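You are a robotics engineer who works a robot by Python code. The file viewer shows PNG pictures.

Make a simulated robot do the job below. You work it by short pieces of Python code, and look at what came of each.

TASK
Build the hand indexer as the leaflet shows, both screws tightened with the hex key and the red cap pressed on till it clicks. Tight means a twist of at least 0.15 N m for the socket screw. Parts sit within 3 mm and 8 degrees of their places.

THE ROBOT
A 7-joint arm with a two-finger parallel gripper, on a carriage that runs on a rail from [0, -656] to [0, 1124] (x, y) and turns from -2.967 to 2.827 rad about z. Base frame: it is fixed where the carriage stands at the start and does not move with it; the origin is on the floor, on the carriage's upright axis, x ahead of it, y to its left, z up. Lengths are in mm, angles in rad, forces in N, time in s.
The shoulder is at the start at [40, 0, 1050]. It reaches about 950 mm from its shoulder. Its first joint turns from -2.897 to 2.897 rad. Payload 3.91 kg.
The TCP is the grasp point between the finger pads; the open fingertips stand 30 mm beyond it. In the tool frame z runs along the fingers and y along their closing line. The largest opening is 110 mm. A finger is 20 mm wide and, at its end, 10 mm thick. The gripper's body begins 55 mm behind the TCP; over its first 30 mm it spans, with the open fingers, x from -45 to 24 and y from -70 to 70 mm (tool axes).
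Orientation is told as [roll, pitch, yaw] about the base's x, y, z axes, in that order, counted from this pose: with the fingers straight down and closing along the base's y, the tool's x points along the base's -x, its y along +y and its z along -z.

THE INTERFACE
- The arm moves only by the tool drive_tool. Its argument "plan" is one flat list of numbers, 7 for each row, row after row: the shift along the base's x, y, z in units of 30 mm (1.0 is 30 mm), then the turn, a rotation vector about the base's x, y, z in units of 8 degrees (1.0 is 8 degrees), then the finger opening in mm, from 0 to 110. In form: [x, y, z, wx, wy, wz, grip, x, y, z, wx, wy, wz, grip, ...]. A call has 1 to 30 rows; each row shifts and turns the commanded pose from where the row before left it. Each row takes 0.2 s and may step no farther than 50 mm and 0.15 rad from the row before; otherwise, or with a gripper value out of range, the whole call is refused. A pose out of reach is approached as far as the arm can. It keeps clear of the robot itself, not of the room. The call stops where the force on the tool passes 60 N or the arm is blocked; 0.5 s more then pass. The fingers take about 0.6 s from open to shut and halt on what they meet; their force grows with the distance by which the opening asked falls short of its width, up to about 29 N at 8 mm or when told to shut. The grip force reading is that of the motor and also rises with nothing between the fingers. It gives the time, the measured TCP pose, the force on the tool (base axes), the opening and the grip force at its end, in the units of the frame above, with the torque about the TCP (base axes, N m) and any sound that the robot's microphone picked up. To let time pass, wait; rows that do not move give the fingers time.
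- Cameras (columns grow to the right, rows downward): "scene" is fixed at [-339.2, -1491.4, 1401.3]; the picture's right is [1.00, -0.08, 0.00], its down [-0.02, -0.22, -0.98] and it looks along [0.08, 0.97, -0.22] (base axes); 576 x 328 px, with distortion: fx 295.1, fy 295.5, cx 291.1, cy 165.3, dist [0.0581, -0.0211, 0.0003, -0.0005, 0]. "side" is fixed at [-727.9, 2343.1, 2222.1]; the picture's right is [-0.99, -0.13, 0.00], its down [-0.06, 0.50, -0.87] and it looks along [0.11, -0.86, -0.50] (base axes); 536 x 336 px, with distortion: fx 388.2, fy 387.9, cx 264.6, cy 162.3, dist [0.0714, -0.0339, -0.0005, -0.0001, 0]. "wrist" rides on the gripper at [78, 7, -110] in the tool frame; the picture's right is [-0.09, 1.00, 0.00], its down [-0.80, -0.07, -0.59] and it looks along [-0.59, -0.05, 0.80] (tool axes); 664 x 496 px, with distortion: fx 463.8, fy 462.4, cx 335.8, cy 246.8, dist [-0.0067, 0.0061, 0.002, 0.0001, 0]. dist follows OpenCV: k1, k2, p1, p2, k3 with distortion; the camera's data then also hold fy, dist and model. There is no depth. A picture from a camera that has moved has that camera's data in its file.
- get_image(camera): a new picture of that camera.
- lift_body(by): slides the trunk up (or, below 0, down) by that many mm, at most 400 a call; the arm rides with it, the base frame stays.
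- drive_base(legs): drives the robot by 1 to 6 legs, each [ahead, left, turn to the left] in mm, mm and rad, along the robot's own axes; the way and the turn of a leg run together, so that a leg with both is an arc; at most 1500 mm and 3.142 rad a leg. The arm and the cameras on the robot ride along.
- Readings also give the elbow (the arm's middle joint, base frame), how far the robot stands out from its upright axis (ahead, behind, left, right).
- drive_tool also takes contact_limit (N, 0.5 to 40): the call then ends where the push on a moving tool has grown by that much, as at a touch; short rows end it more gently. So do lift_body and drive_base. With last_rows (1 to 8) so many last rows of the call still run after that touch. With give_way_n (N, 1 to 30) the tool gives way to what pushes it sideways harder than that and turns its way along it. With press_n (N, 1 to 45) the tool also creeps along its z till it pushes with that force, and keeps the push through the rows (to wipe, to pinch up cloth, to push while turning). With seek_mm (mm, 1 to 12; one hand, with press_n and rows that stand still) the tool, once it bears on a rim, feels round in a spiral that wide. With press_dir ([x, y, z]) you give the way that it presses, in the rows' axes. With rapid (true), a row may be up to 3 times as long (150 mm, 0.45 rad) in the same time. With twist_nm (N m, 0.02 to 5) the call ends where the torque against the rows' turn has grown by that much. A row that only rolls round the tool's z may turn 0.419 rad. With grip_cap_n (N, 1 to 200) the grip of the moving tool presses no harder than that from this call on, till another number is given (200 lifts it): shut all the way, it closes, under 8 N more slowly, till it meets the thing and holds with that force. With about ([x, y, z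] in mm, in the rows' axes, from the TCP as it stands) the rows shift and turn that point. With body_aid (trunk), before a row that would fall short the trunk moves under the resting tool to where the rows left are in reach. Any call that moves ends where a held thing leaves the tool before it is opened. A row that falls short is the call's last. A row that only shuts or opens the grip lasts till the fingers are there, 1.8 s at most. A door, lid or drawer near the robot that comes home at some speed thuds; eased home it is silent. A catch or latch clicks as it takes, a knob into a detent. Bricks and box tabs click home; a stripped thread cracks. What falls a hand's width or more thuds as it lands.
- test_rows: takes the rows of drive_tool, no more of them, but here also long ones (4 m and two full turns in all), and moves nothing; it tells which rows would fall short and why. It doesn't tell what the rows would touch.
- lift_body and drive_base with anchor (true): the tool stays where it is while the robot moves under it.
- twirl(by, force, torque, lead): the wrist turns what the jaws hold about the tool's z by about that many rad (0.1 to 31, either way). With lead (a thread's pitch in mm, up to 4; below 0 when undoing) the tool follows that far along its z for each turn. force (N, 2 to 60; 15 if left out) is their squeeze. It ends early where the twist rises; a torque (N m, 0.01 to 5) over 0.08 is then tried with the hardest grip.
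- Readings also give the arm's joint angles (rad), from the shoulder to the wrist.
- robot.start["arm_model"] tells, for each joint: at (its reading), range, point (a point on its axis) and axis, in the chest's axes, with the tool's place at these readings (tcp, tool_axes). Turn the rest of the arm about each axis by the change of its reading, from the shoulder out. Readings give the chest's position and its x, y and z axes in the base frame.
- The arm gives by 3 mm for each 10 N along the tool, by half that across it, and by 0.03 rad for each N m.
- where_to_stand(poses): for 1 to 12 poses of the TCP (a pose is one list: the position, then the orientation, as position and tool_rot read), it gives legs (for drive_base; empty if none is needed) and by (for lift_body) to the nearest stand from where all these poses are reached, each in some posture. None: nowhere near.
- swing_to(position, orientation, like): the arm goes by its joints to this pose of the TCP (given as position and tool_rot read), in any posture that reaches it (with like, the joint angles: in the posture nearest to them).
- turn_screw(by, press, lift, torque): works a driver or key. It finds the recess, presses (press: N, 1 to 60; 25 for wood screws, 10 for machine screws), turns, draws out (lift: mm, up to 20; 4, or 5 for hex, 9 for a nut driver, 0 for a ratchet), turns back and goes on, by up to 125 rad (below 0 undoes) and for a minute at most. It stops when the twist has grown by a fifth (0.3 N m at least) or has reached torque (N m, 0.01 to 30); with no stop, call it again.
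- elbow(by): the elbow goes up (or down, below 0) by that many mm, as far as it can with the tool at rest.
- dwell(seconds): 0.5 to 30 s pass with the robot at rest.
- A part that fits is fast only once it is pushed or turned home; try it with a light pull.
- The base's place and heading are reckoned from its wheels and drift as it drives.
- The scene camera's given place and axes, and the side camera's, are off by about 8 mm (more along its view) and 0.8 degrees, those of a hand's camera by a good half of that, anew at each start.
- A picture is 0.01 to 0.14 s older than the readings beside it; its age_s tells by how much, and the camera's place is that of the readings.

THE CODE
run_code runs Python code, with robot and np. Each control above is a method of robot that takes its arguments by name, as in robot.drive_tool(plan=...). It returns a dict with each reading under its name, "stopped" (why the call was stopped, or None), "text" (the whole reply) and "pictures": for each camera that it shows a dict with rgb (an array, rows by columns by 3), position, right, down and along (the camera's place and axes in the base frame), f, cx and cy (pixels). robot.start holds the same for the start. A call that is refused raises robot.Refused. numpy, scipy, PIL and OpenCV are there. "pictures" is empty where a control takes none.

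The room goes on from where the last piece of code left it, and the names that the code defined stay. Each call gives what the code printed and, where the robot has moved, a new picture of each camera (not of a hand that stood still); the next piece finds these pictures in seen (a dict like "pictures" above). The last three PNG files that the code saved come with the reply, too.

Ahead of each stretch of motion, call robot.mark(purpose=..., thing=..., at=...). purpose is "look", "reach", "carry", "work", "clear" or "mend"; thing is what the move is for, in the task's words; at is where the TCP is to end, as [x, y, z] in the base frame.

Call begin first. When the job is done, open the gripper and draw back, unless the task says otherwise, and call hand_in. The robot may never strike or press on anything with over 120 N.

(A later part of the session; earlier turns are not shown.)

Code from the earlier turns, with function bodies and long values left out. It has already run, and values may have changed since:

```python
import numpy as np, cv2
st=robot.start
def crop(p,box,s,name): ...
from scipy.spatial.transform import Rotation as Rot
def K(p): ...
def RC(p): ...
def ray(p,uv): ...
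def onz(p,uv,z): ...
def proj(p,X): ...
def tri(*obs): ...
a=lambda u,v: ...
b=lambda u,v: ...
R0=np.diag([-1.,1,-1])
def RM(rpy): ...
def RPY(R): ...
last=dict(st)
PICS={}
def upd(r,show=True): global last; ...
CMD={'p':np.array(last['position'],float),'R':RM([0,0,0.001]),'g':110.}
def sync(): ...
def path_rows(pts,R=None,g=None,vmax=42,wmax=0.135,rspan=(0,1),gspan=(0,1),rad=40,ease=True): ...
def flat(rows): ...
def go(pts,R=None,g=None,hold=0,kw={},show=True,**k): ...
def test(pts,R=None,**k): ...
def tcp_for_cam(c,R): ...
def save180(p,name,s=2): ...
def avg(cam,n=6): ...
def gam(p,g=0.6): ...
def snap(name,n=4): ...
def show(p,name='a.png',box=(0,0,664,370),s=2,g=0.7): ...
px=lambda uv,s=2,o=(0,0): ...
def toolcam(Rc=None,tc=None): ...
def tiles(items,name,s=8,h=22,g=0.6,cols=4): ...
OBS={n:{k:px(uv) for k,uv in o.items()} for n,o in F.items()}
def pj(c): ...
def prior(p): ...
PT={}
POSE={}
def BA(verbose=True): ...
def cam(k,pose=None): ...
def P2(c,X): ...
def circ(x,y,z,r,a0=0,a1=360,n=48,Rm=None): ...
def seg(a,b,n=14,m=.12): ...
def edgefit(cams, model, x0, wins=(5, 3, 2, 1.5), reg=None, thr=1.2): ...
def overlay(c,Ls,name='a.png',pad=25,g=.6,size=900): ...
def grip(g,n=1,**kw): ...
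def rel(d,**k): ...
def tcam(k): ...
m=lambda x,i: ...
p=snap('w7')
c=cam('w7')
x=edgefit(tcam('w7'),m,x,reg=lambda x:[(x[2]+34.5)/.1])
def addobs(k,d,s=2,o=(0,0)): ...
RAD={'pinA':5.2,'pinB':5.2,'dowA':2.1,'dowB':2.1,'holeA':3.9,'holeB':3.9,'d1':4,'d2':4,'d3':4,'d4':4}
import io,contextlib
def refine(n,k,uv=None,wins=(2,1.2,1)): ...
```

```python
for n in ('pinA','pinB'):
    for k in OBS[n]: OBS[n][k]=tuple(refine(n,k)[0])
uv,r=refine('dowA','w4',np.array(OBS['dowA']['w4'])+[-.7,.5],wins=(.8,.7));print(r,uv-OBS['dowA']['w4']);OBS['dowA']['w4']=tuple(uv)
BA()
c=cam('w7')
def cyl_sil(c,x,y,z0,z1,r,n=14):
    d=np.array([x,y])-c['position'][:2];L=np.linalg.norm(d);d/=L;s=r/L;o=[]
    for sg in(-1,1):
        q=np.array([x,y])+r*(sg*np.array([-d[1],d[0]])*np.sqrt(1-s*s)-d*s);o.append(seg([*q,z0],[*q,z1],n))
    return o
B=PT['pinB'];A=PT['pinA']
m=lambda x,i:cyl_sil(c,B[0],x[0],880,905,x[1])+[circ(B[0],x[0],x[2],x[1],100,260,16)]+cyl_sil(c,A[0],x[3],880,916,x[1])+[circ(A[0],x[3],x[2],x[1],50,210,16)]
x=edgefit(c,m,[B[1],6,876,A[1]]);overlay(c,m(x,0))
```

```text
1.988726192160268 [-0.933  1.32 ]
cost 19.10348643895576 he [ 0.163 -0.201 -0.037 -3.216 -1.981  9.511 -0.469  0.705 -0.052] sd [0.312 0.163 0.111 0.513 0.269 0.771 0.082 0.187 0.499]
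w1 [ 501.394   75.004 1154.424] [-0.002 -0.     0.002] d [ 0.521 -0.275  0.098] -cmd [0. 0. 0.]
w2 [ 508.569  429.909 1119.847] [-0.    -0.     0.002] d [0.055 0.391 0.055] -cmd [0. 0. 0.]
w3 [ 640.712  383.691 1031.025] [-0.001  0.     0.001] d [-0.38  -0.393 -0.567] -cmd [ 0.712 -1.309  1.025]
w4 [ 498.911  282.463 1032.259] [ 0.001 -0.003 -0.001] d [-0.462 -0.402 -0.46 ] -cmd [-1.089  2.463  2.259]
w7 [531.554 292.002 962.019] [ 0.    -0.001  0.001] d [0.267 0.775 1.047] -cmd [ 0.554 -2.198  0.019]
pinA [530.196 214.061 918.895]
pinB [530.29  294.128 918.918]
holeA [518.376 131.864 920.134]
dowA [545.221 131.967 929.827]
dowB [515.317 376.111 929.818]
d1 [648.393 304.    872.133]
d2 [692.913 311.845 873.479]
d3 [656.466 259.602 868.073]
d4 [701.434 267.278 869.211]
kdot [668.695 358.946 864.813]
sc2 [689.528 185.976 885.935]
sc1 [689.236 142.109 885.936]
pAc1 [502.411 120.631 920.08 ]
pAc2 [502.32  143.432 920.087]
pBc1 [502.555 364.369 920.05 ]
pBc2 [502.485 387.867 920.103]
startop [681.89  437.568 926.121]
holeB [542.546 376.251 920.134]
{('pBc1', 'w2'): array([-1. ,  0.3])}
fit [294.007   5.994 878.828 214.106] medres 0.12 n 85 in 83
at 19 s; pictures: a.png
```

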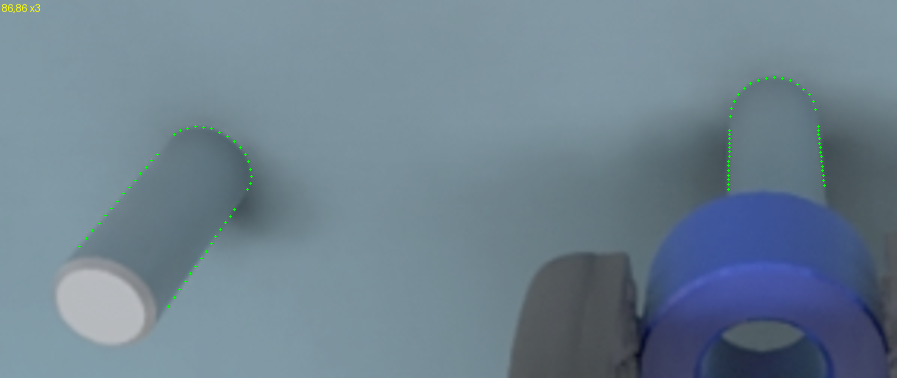

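```python
def locate(k,names,wins=(7,4,2,1.2),extra=None,init=None):
    t0,Rr=prior(PICS[k]);c0=cam(k,(t0,Rr))
    def mv(x,L):
        R=Rot.from_rotvec(x[3:6]*.01).as_matrix();return (L-t0-x[:3])@R+t0
    Ls=[circ(*PT[n],RAD[n],n=32) for n in names]+(extra or [])
    x=edgefit(c0,lambda x,i:[mv(x,L) for L in Ls],np.r_[np.zeros(3) if init is None else init-t0,0,0,0],wins=wins,reg=lambda x:3*x/[.8,.8,.8,.1,.1,.1])
    POSE[k]=(t0+x[:3],Rot.from_rotvec(x[3:6]*.01).as_matrix()@Rr)
    print(k,'T',POSE[k][0],'rpy',RPY(POSE[k][1]),'T-cmd',POSE[k][0]-CMD['p']);return cam(k)
RAD.update(pinA=5.05,pinB=5.05,dowA=2.03,dowB=2.03,holeA=4.12,holeB=4.12)
robot.mark(purpose='carry',thing='blue spacer',at=[531,294,914])
rel([0,0,-5.5],vmax=3)
snap('w8');c=locate('w8',['pinA','holeB','dowB'],wins=(4,2,1.2));overlay(c,[circ(*PT[n],RAD[n]) for n in ['pinA','holeB','dowB']],size=1300)
```

```text
t 19.2 p [530.9, 290.6, 958.4] rot [-0.001, -0.002, 0.0] F [-0.7, -0.9, -0.3] T [0.0, -0.03, 0.03] gap 25.1 gf 12.9 stop None {"joints allow a turn about the tool's z of": [3.84, -4.014]}
fit [ 0.669  0.925 -0.486 -0.035  0.01   0.004] medres 0.18 n 102 in 98
w8 T [531.329 292.001 957.202] rpy [-0.001 -0.001  0.001] T-cmd [ 0.329 -2.199  0.702]
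at 19 s; pictures: scene, wrist, side, a.png
```

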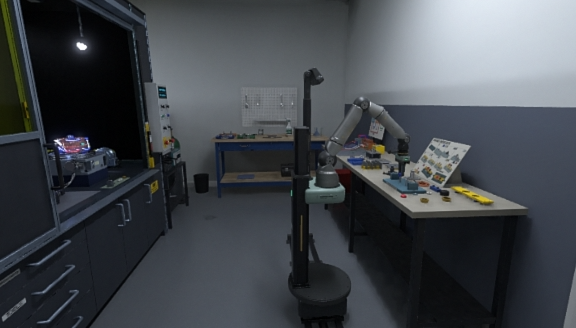

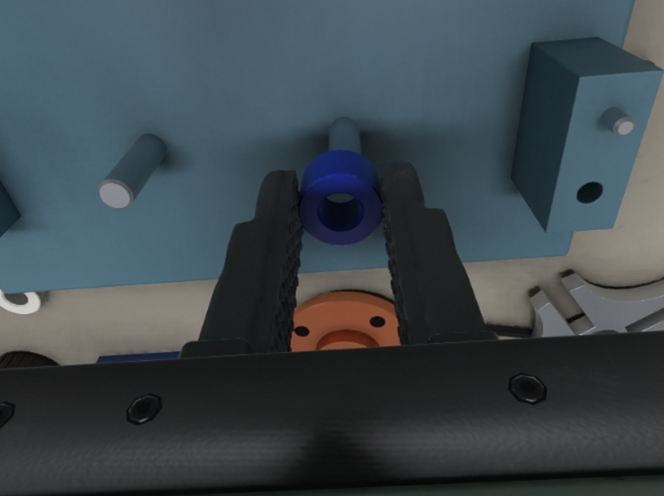

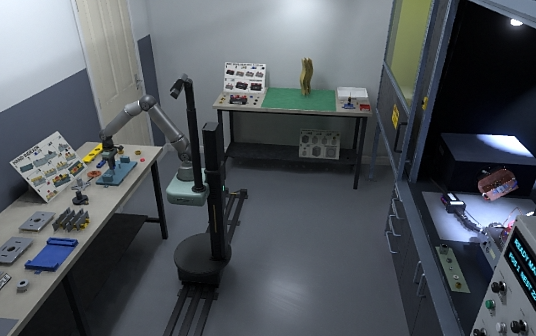

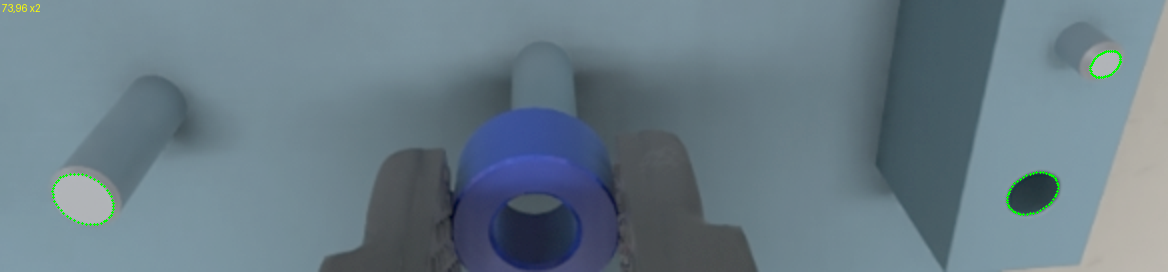

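```python
def rows_rel(ds,g=None,rv=None,**kw):
    g=CMD['g'] if g is None else g
    r=upd(robot.drive_tool(plan=flat([list(np.array(d[:3])/30)+list(np.array(d[3:6] if len(d)>3 else [0,0,0])/np.radians(8))+[g] for d in ds]),**kw))
    CMD['g']=g
    if r['stopped'] or 'press_n' in kw or 'give_way_n' in kw or 'about' in kw: sync()
    else:
        CMD['p']=CMD['p']+np.sum([d[:3] for d in ds],0)
        for d in ds:
            if len(d)>3: CMD['R']=Rot.from_rotvec(d[3:6]).as_matrix()@CMD['R']
    return r
CMD['p']=c['T'].copy()
r=rows_rel([[-.25,2.1,-1],[0,0,-1.5],[0,0,-2],[0,0,-3],[0,0,-4],[0,0,-5]],contact_limit=6)
snap('w9');c=locate('w9',['pinA','holeB','dowB'],wins=(4,2,1.2));show(c)
```

```text
t 20.9 p [530.4, 293.6, 940.4] rot [-0.002, 0.001, 0.0] F [-2.1, -2.4, 2.1] T [-0.07, 0.08, 0.0] gap 25.1 gf 13.3 stop None {"joints allow a turn about the tool's z of": [3.84, -4.014]}
fit [-0.105  0.55  -0.003 -0.015  0.036 -0.019] medres 0.13 n 102 in 93
w9 T [530.439 294.49  939.836] rpy [-0.003  0.002 -0.   ] T-cmd [-0.64   0.389 -0.866]
at 21 s; pictures: scene, wrist, side, a.png
```

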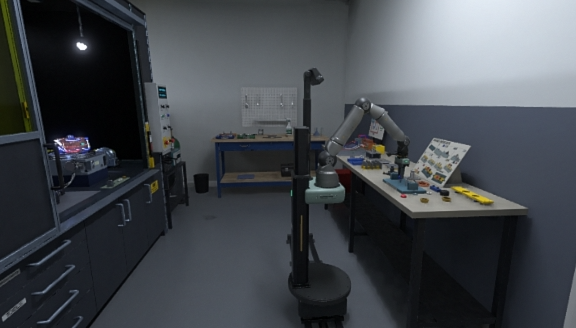

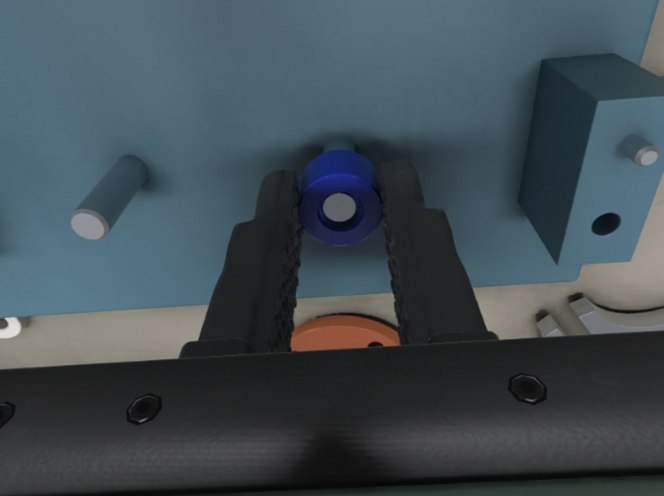

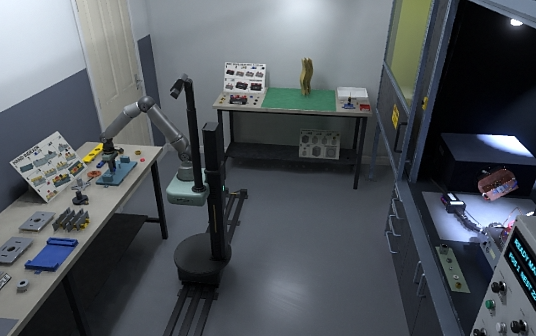

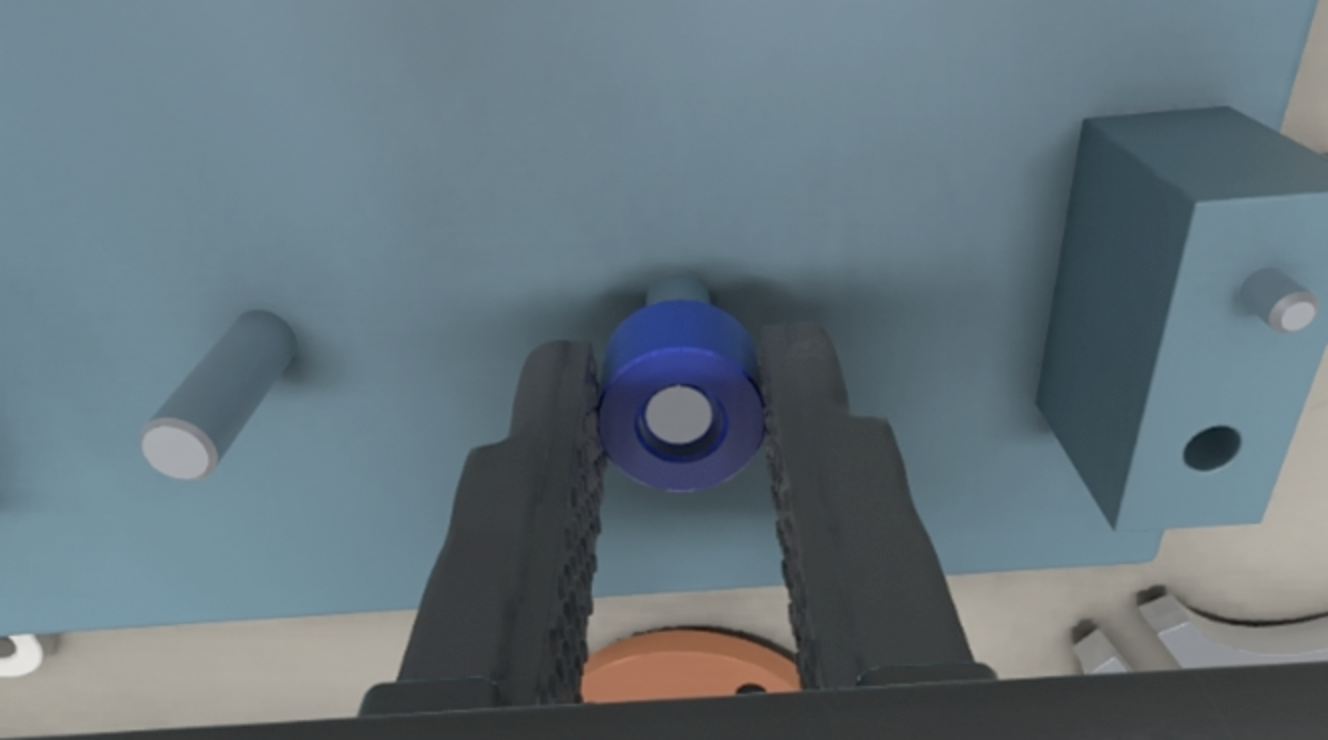

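```python
r=rows_rel([[-.4,-.45,-5]]+[[0,0,-5]]*3+[[0,0,-2]]*5,contact_limit=6)
snap('w10');c=locate('w10',['pinA','pinB'],wins=(4,2,1.2));show(c)
c1=cam('w1');c7=cam('w7')
q=onz(c1,px((758,318)),868);print(q)
m=lambda x,i:[circ(x[0],x[1],x[2],x[3],-150,100),circ(x[0],x[1],x[2],x[4])] if i==0 else [circ(x[0],x[1],x[2],x[3],-40,110),circ(x[0],x[1],x[2],x[4],-120,100)]
xw=edgefit([c1,c7],m,[q[0],q[1],868,13,6.5]);overlay(c1,m(xw,0),'b.png');overlay(c7,m(xw,1),'c.png')
print(onz(c1,px((776,302)),879))
```

```text
t 23.3 p [530.9, 294.4, 915.6] rot [-0.001, 0.0, 0.0] F [-0.1, -0.3, 0.4] T [-0.03, 0.03, 0.01] gap 25.1 gf 13.0 stop stopped in row 9: the force on the tool changed by as much as was asked; the commanded pose now lies on the row's line, as far along as the tool got {"joints allow a turn about the tool's z of": [3.84, -4.014], 'stopped in row 9': "the force on the tool changed by as much as was asked; the commanded pose now lies on the row's line, as far along as the tool got"}
fit [-0.649 -0.191 -0.765 -0.016  0.001  0.012] medres 0.17 n 68 in 60
w10 T [530.341 294.326 914.713] rpy [-0.001 -0.     0.001] T-cmd [-0.559 -0.074 -0.887]
[615.657 103.059 868.   ]
fit [616.884 103.412 865.921  12.874   6.152] medres 0.14 n 191 in 186
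[603.262 110.489 879.   ]
at 23 s; pictures: scene, wrist, side, a.png, b.png, c.png
```

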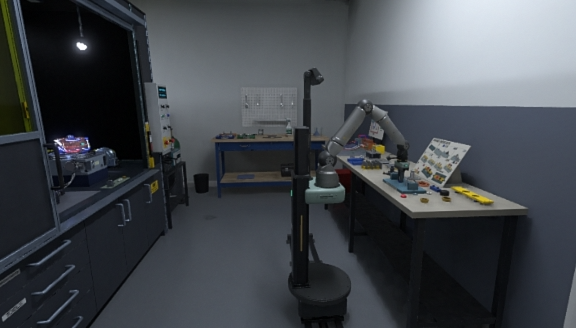

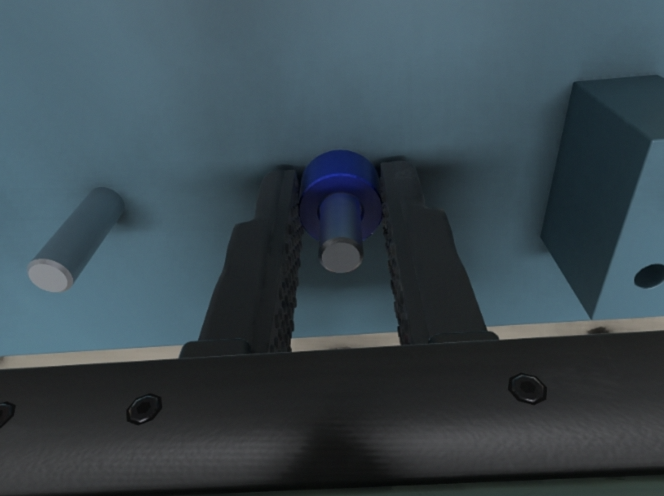

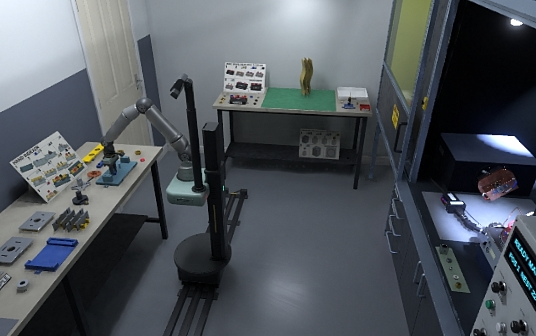

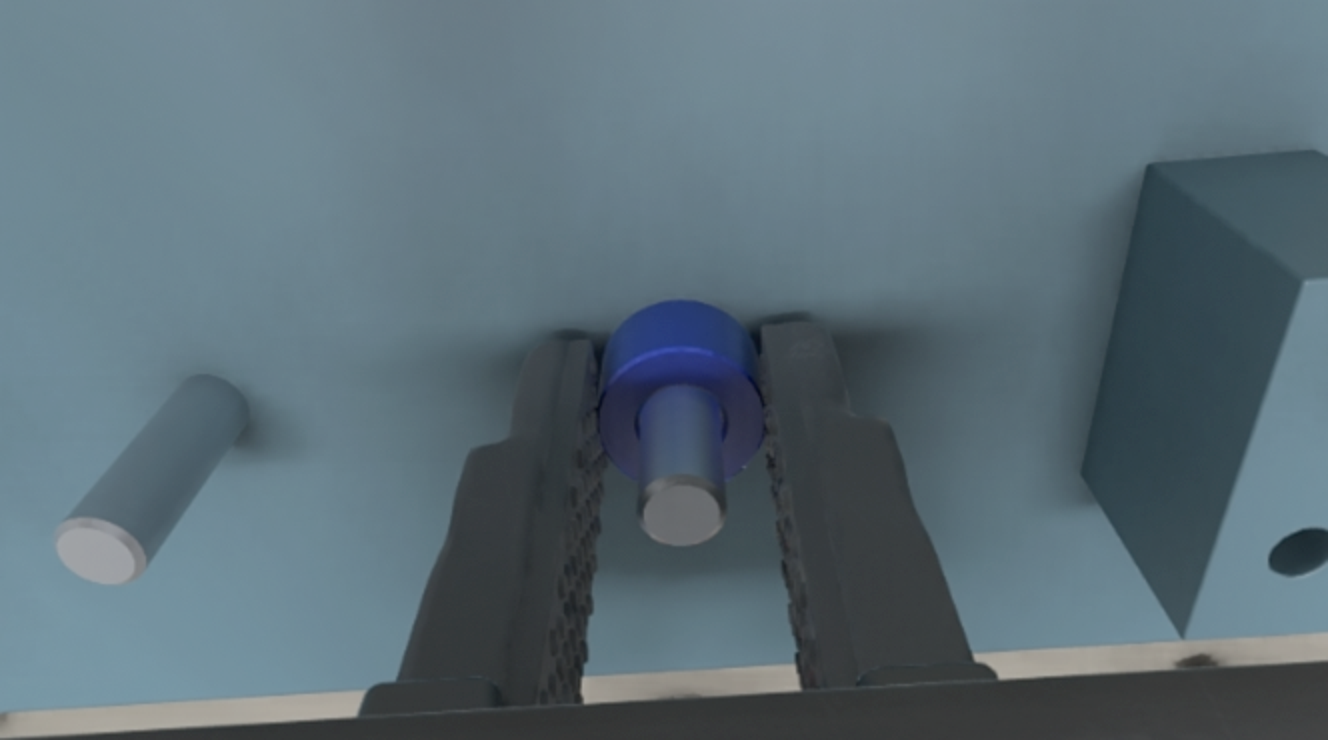

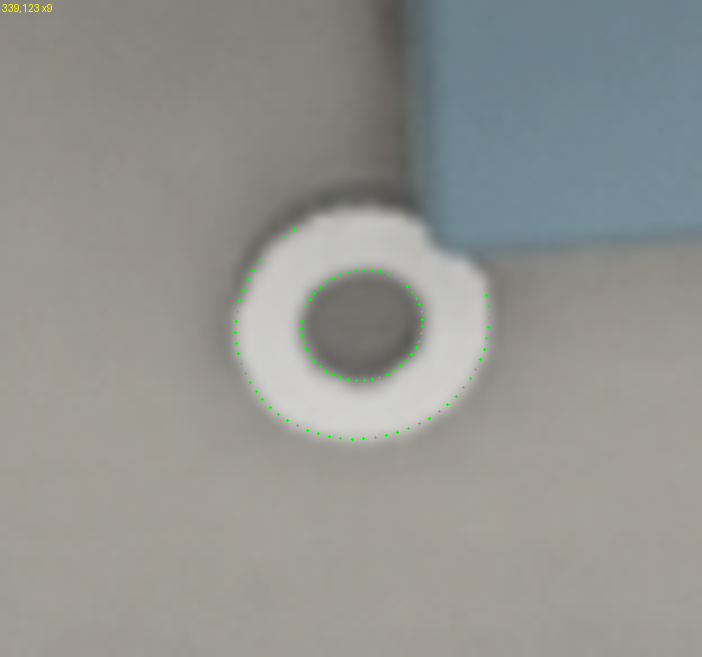

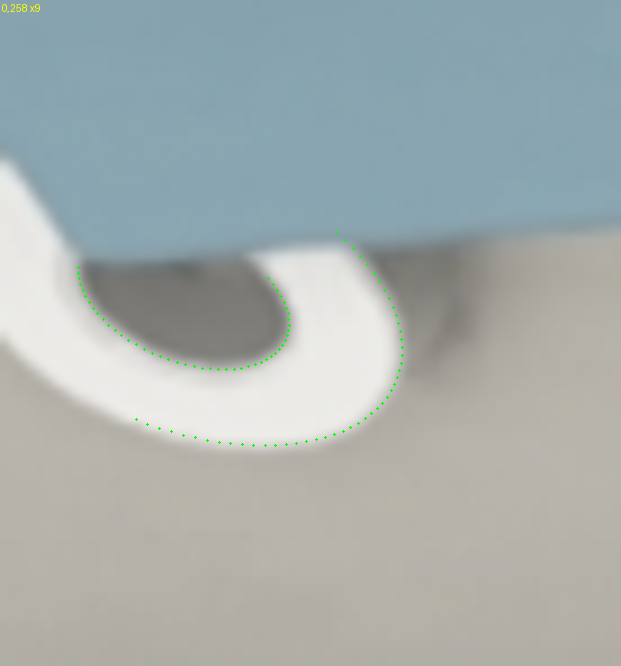

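```python
def upd(r,show=True):
    global last
    last=r
    if show: print('t',r['time'],'p',r['position'],'rot',r['tool_rot'],'F',r['force'],'T',r['ft_torque'],'gap',r['finger_gap'],'gf',r['grasp_force'],'stop',r['stopped'],{k:v for k,v in r.items() if k not in st and k!='pictures' and not k.startswith('joints allow') and not k.startswith('stopped')})
    return r
def go(pts,R=None,g=None,hold=0,kw={},show=True,pre=0,**k):
    if not hasattr(pts[0],'__len__'): pts=[pts]
    rows,p,Rb,gb=path_rows(pts,R,g,**k)
    rows=[[0]*6+[gb]]*pre+rows+[[0]*6+[gb]]*hold
    for i in range(0,len(rows),30):
        r=upd(robot.drive_tool(plan=flat(rows[i:i+30]),**kw),show)
        if r['stopped']:
            sync();CMD['g']=gb;return r
    CMD.update(p=p,R=Rb,g=gb);return r
robot.mark(purpose='clear',thing='blue spacer',at=[531,294,960])
grip(42)
robot.mark(purpose='reach',thing='white spacer',at=[617,103,892])
go([[531,294,985],[617,103.4,990],[617,103.4,925]],RM([0,0,-.35]),rspan=(.15,.85),rad=[30,40],vmax=38)
snap('w11');c=cam('w11');print(c['T']);show(c)
m=lambda x,i:[circ(x[0],x[1],x[2],x[3],-150,100),circ(x[0],x[1],x[2],x[4])] if i!=1 else [circ(x[0],x[1],x[2],x[3],-40,110),circ(x[0],x[1],x[2],x[4],-120,100)]
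xw2=edgefit([c],m,xw,reg=lambda x:[(x[2]-866)/.1]);overlay(c,m(xw2,0),'b.png')
```

```text
t 24.5 p [531.8, 295.7, 916.2] rot [-0.001, 0.0, 0.0] F [0.7, 0.3, 0.1] T [0.0, -0.02, 0.03] gap 42.3 gf 0.1 stop None {'mean force': [-0.07, -0.06, -0.16]}
t 27.2 p [616.2, 104.2, 922.7] rot [0.001, 0.002, -0.349] F [0.0, -0.4, 0.3] T [-0.01, -0.01, 0.0] gap 42.3 gf 0.1 stop None {}
[616.718 103.833 922.757]
fit [617.641 102.879 866.     13.134   6.341] medres 0.13 n 97 in 91
at 27 s; pictures: scene, wrist, side, a.png, b.png
```

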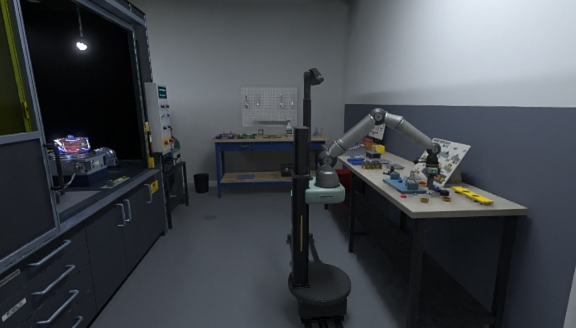

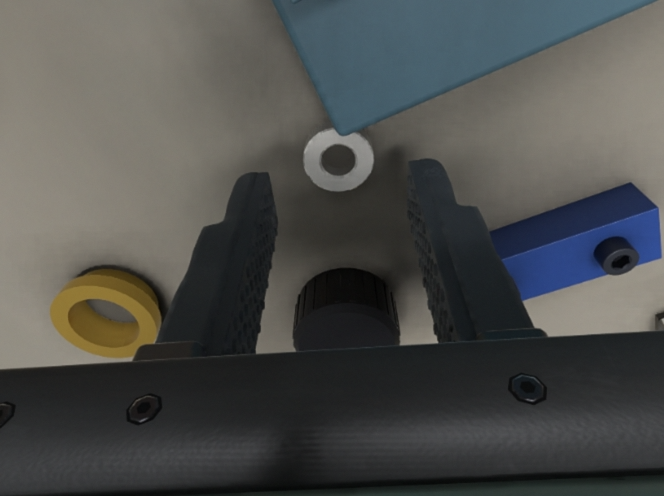

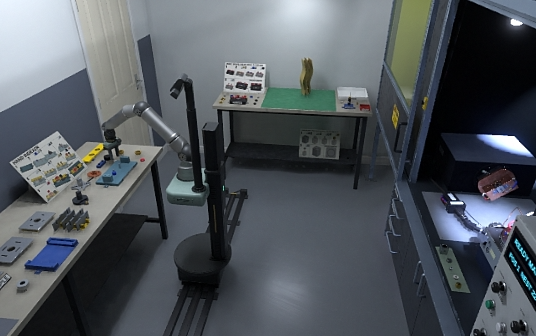

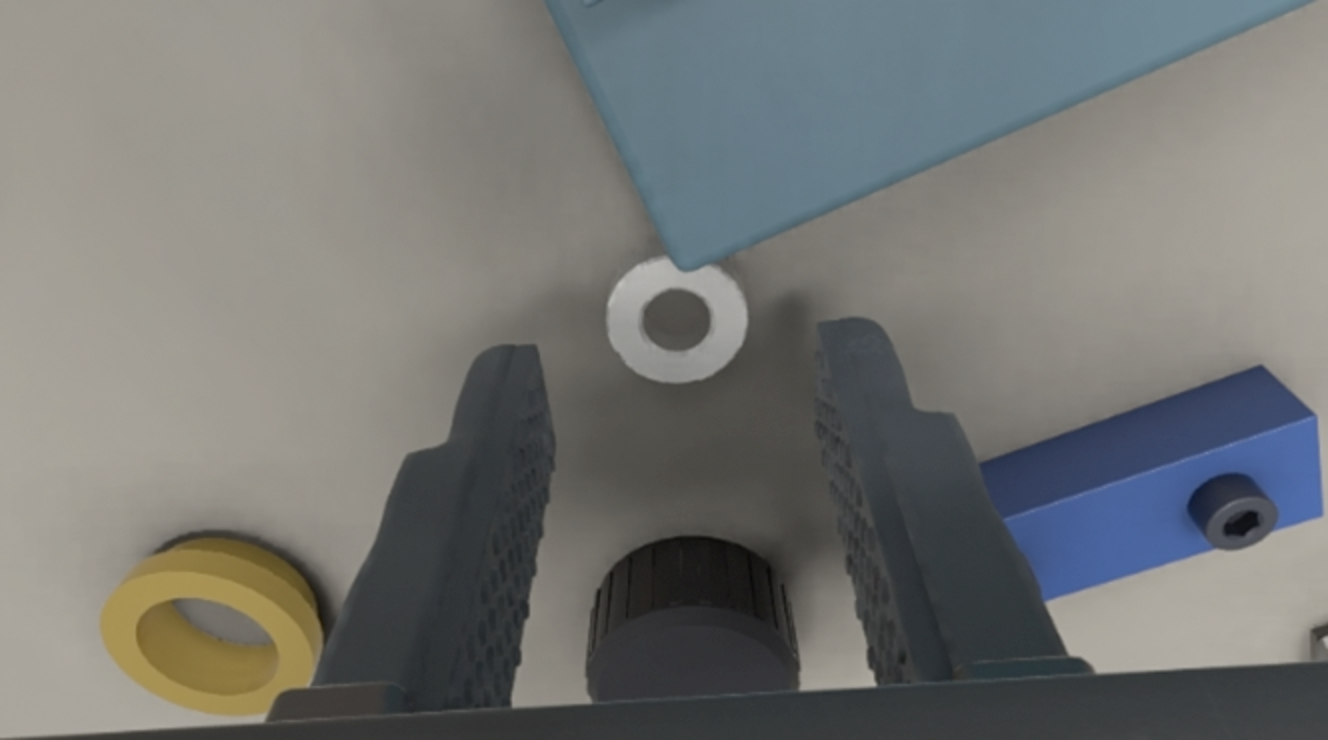

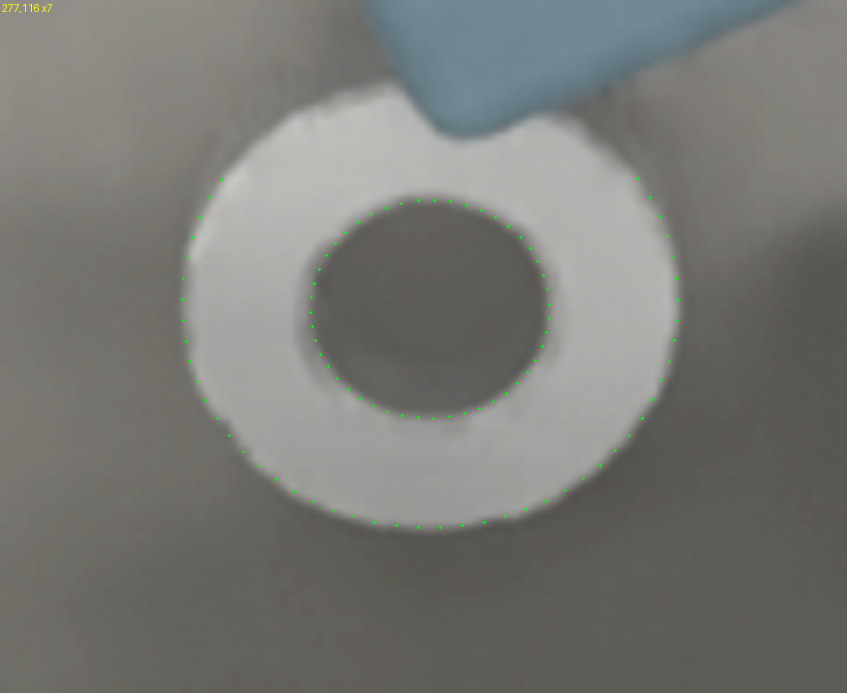

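```python
CMD['p']=c['T'].copy()
r=rows_rel([[0,-.5,-5]]+[[0,0,-5]]*4+[[0,0,-1.5]]*6,contact_limit=3)
snap('w12');c=cam('w12');print(c['T']);show(c)
xw2=edgefit([c],m,[616.4,103.4,868.5,13,6.3],reg=lambda x:[(x[2]-868.5)/.1]);overlay(c,m(xw2,0),'b.png')
```

```text
t 29.7 p [616.0, 103.6, 890.3] rot [0.001, 0.002, -0.349] F [-0.3, -0.2, -0.1] T [-0.01, 0.0, 0.03] gap 42.3 gf 0.0 stop None {}
[616.291 103.144 890.319]
fit [615.674 103.53  868.5    12.83    6.166] medres 0.22 n 93 in 81
at 30 s; pictures: scene, wrist, side, a.png, b.png
```

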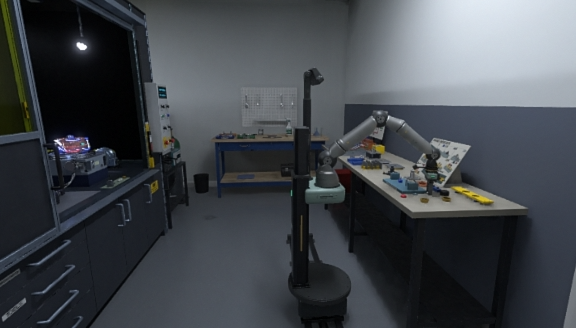

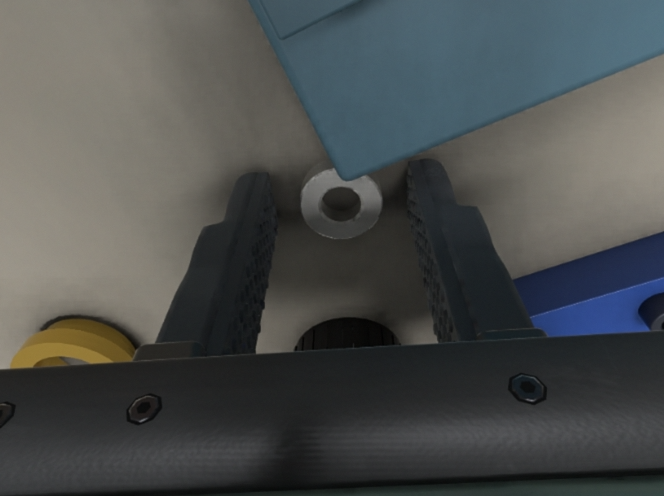

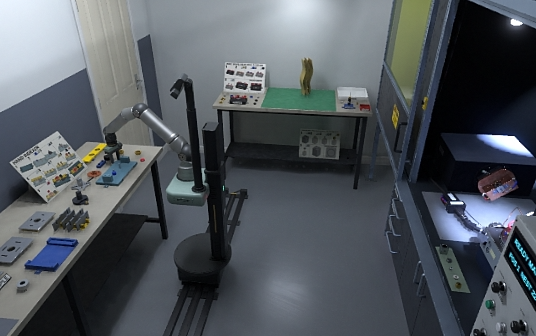

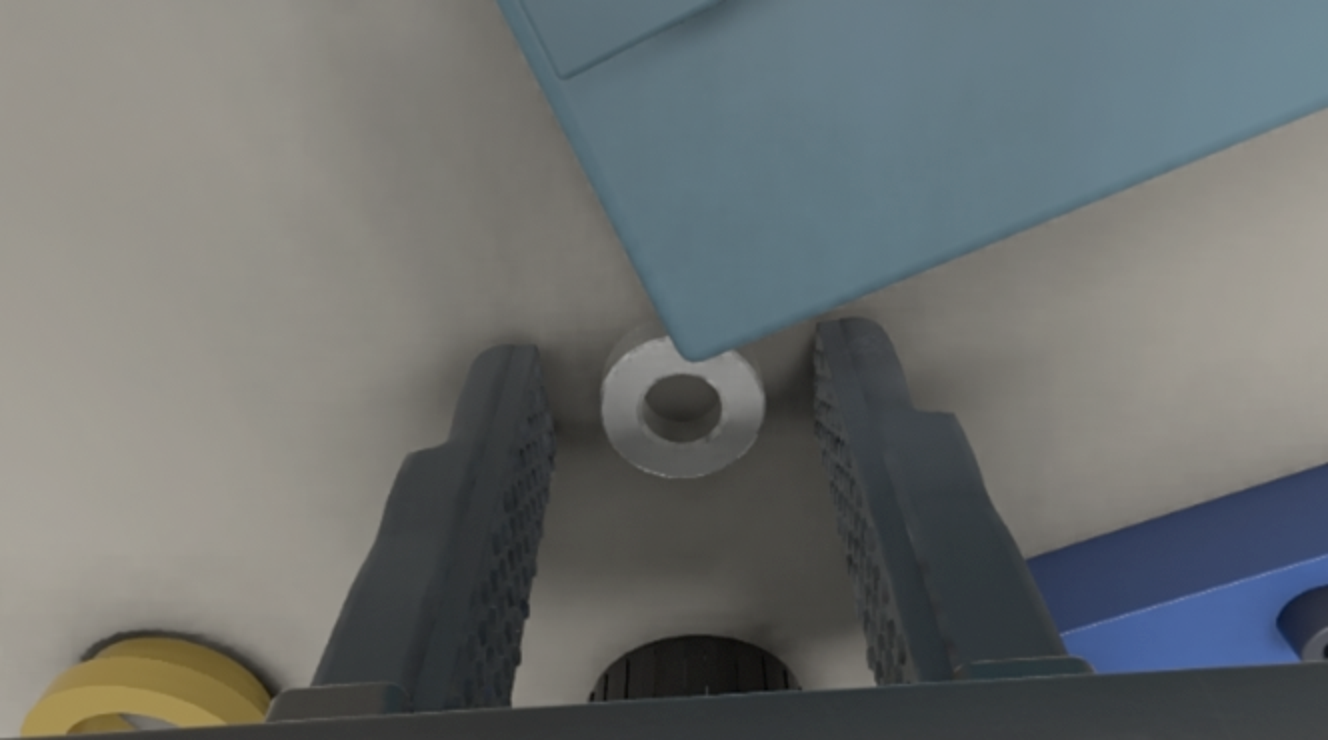

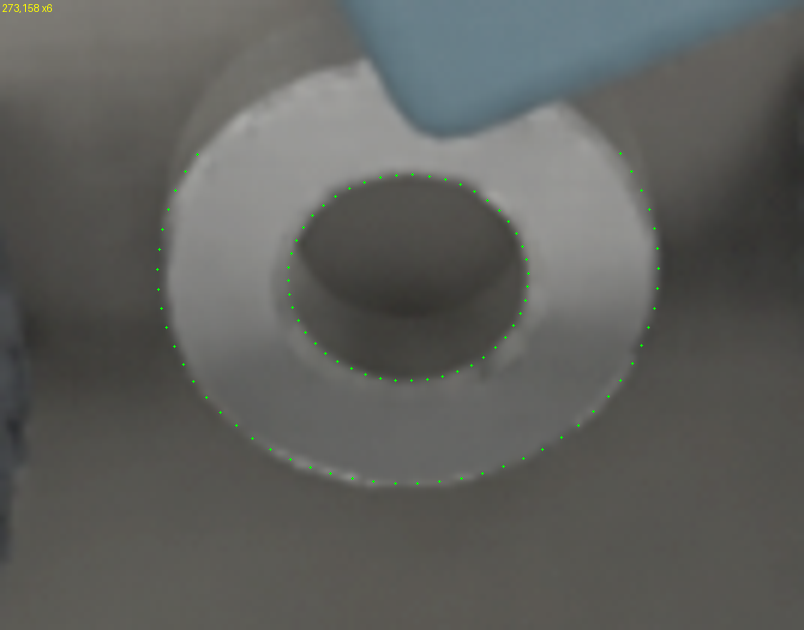

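```python
CMD['p']=c['T'].copy()
grip(0,grip_cap_n=15)
robot.mark(purpose='carry',thing='white spacer',at=[530.5,214,910])
go([[617.5,103,990],[530.5,214,990],[530.5,214,956]],RM([0,0,0]),rspan=(.25,.9),rad=[30,30],vmax=32)
snap('w13');c=locate('w13',['pinB','holeA','dowA'],wins=(4,2,1.2));show(c)
m=lambda x,i:[circ(x[0],x[1],x[2],x[3],-80,80),circ(x[0],x[1],x[2],x[4]),circ(x[0],x[1],x[2]-x[5],x[3],110,250,24)]
x=edgefit(tcam('w13'),m,[-.6,0,-22,12.8,6.2,7.5],reg=lambda x:[(x[2]+22.3)/.1]);overlay(tcam('w13'),m(x,0),'b.png')
```

```text
t 31.0 p [615.9, 103.6, 890.3] rot [0.001, 0.002, -0.349] F [-0.4, 0.6, 0.7] T [-0.04, -0.01, 0.03] gap 25.4 gf 13.9 stop None {'mean force': [0.18, -0.11, -0.02]}
t 33.4 p [532.5, 214.5, 955.6] rot [-0.002, -0.002, -0.004] F [0.4, -0.3, 0.6] T [0.0, -0.03, 0.01] gap 25.3 gf 13.8 stop None {}
fit [-0.501 -0.301  0.144 -0.005 -0.008  0.002] medres 0.08 n 102 in 97
w13 T [531.395 214.838 955.497] rpy [-0.003 -0.002 -0.004] T-cmd [ 0.895  0.838 -0.503]
fit [ -0.054   0.005 -22.3    13.104   6.235   6.118] medres 0.16 n 118 in 85
at 33 s; pictures: scene, wrist, side, a.png, b.png
```

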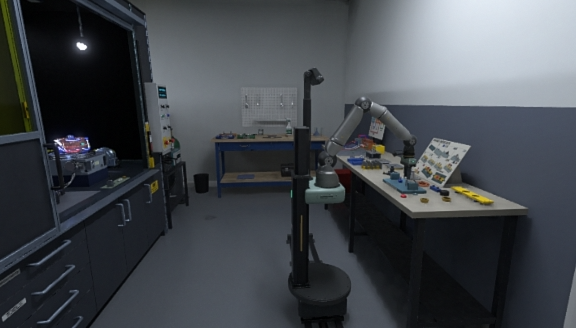

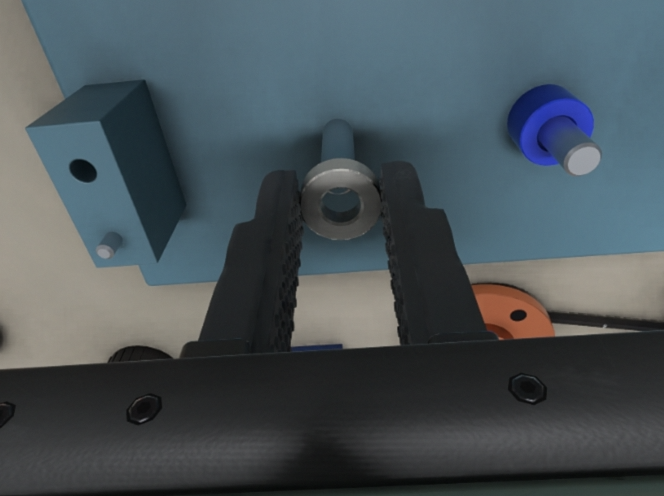

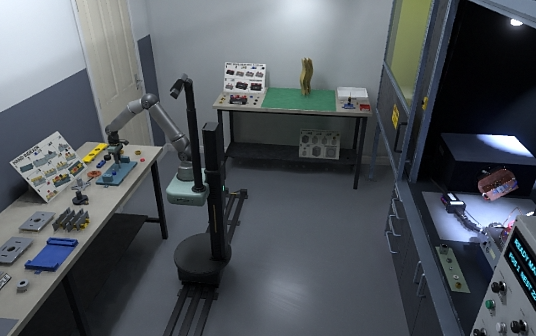

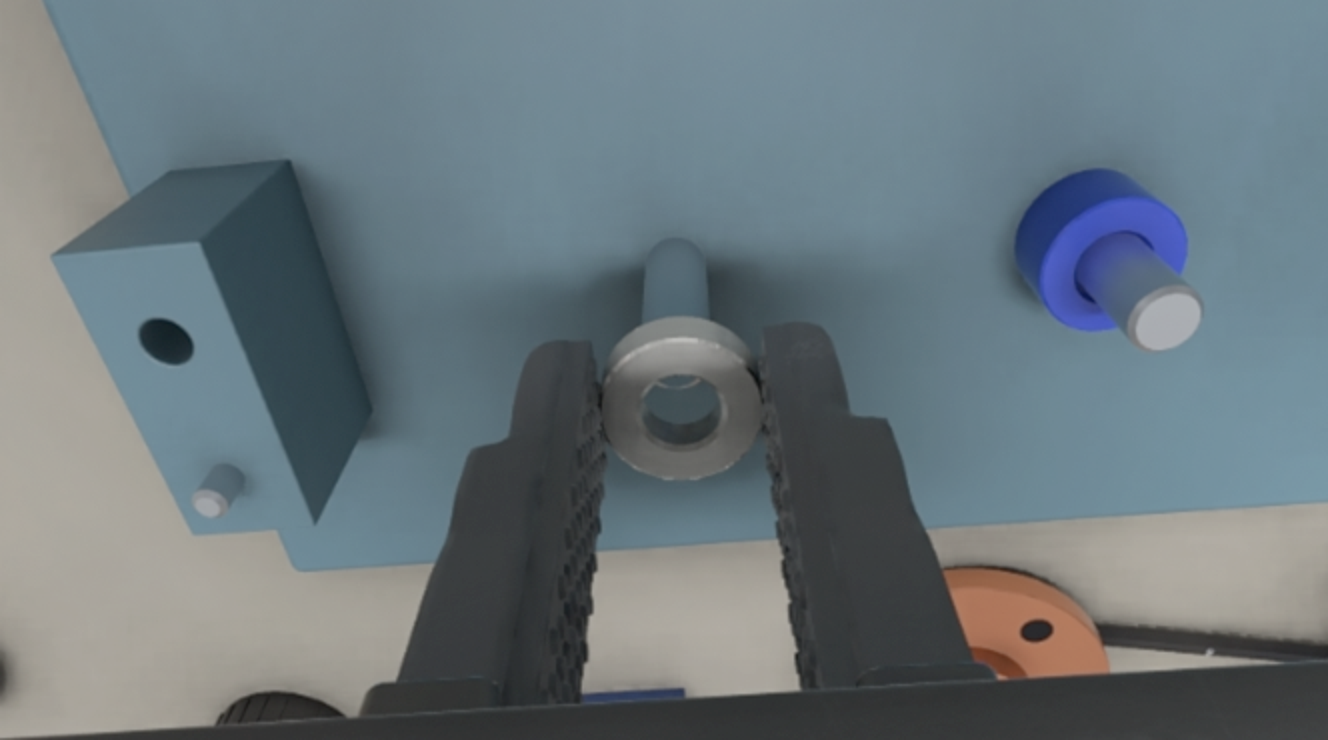

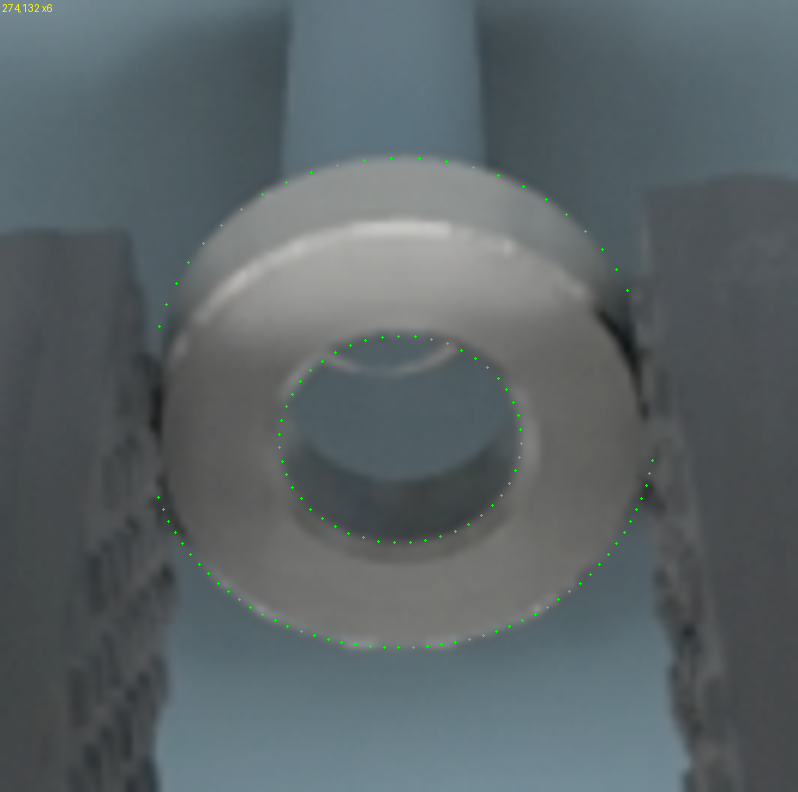

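```python
CMD['p']=c['T'].copy()
r=rows_rel([[-1.1,-.75,-2.5],[0,0,-2],[0,0,-2],[0,0,-2],[0,0,-3.5]]+[[0,0,-5]]*6+[[0,0,-2]]*4,contact_limit=6)
snap('w14');c=locate('w14',['pinB','pinA'],wins=(4,2,1.2));show(c)
c2=cam('w2');print(onz(c2,px((1160,153)),880),onz(c2,px((1075,290)),878),onz(c2,px((965,280)),878),onz(c2,px((1183,265)),878))
```

```text
t 37.0 p [529.7, 213.4, 910.6] rot [-0.002, -0.002, -0.004] F [-0.2, -0.4, -0.1] T [-0.02, -0.03, -0.01] gap 25.3 gf 14.3 stop stopped in row 15: the force on the tool changed by as much as was asked; the commanded pose now lies on the row's line, as far along as the tool got {}
fit [ 0.366  0.797 -0.798  0.006  0.002 -0.008] medres 0.17 n 49 in 42
w14 T [529.803 214.105 909.687] rpy [-0.002 -0.002 -0.005] T-cmd [ 0.103  0.705 -0.913]
[547.174 601.599 880.   ] [599.537 580.973 878.   ] [591.601 537.116 878.   ] [592.404 621.138 878.   ]
at 37 s; pictures: scene, wrist, side, a.png
```

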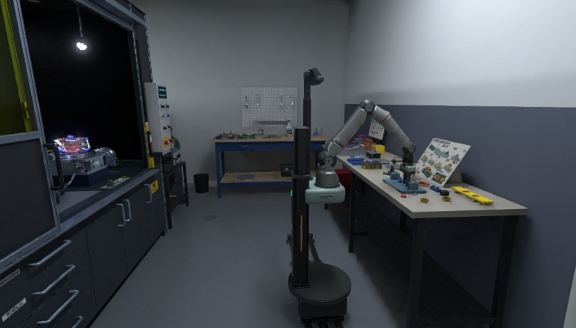

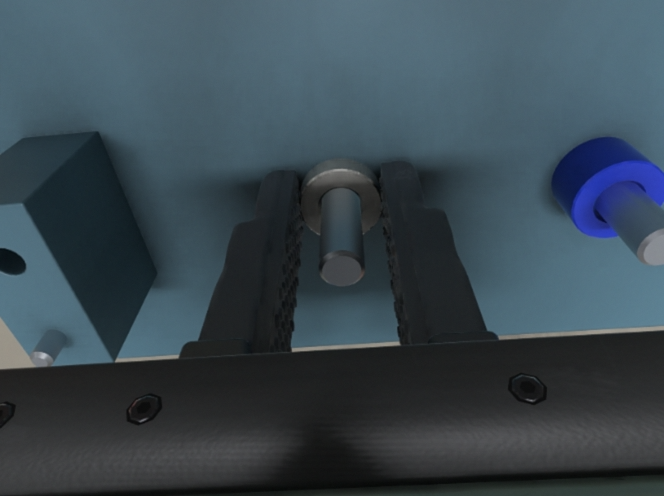

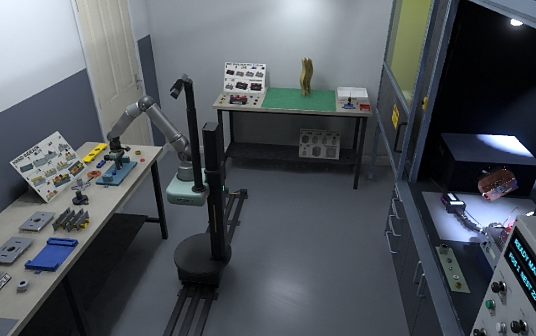

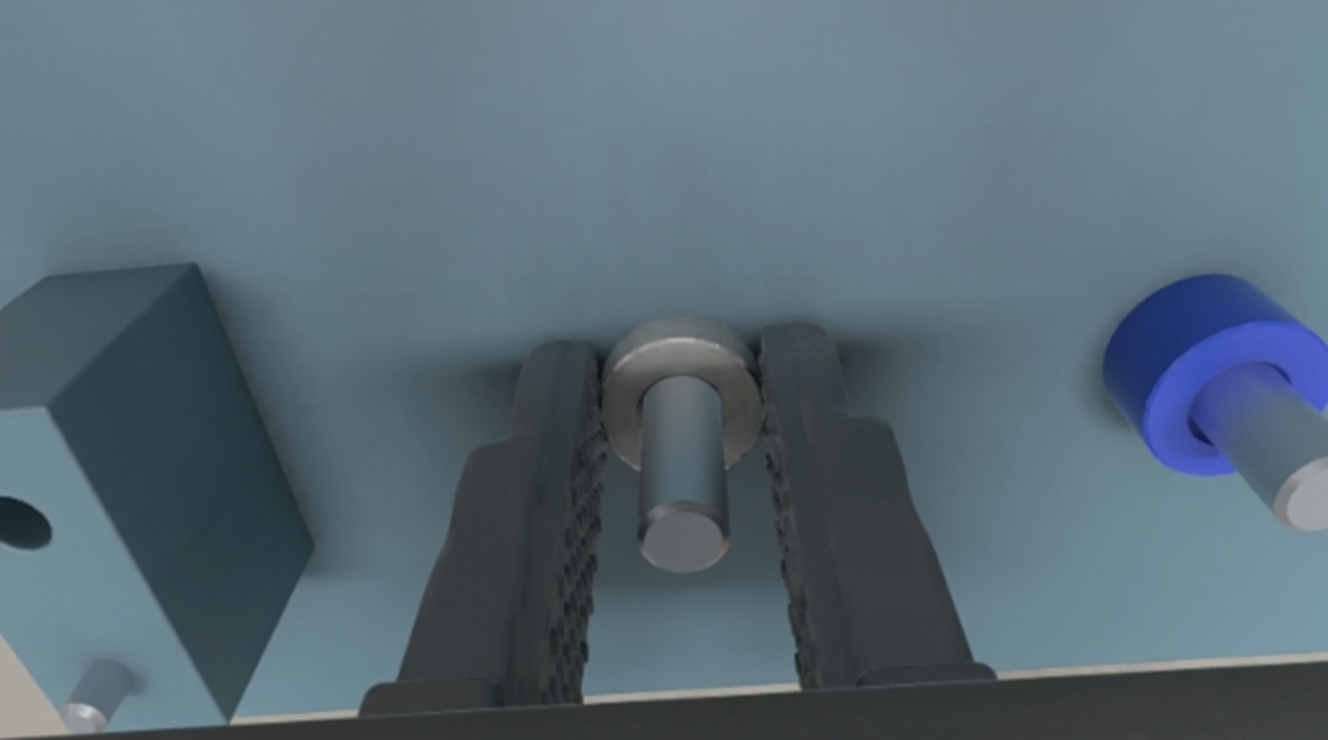

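```python
CMD['p']=c['T'].copy()
robot.mark(purpose='clear',thing='white spacer',at=[530,214,960])
grip(50)
robot.mark(purpose='reach',thing='black driver wheel',at=[599,579,930])
go([[530,214,1000],[599,579,1010],[599,579,985]],RM([0,0,-1.98]),rspan=(.12,.97),rad=[40,30],vmax=42,wmax=.148)
snap('w15');c=cam('w15');print(c['T'],last['joint angles']);show(c,g=.55)
```

```text
t 37.5 p [529.7, 213.4, 910.6] rot [-0.002, -0.002, -0.004] F [0.0, -0.1, 0.3] T [0.0, 0.0, -0.03] gap 50.3 gf 0.0 stop None {'mean force': [-0.35, 0.04, -0.15]}
t 41.5 p [598.3, 580.2, 984.8] rot [-0.001, 0.001, -1.978] F [0.2, 0.7, -0.1] T [0.04, -0.02, 0.01] gap 50.3 gf 0.0 stop None {}
[598.051 579.786 984.642] [-0.686, 0.813, -0.295, 1.155, 0.232, 1.204, 2.375]
at 41 s; pictures: scene, wrist, side, a.png
```

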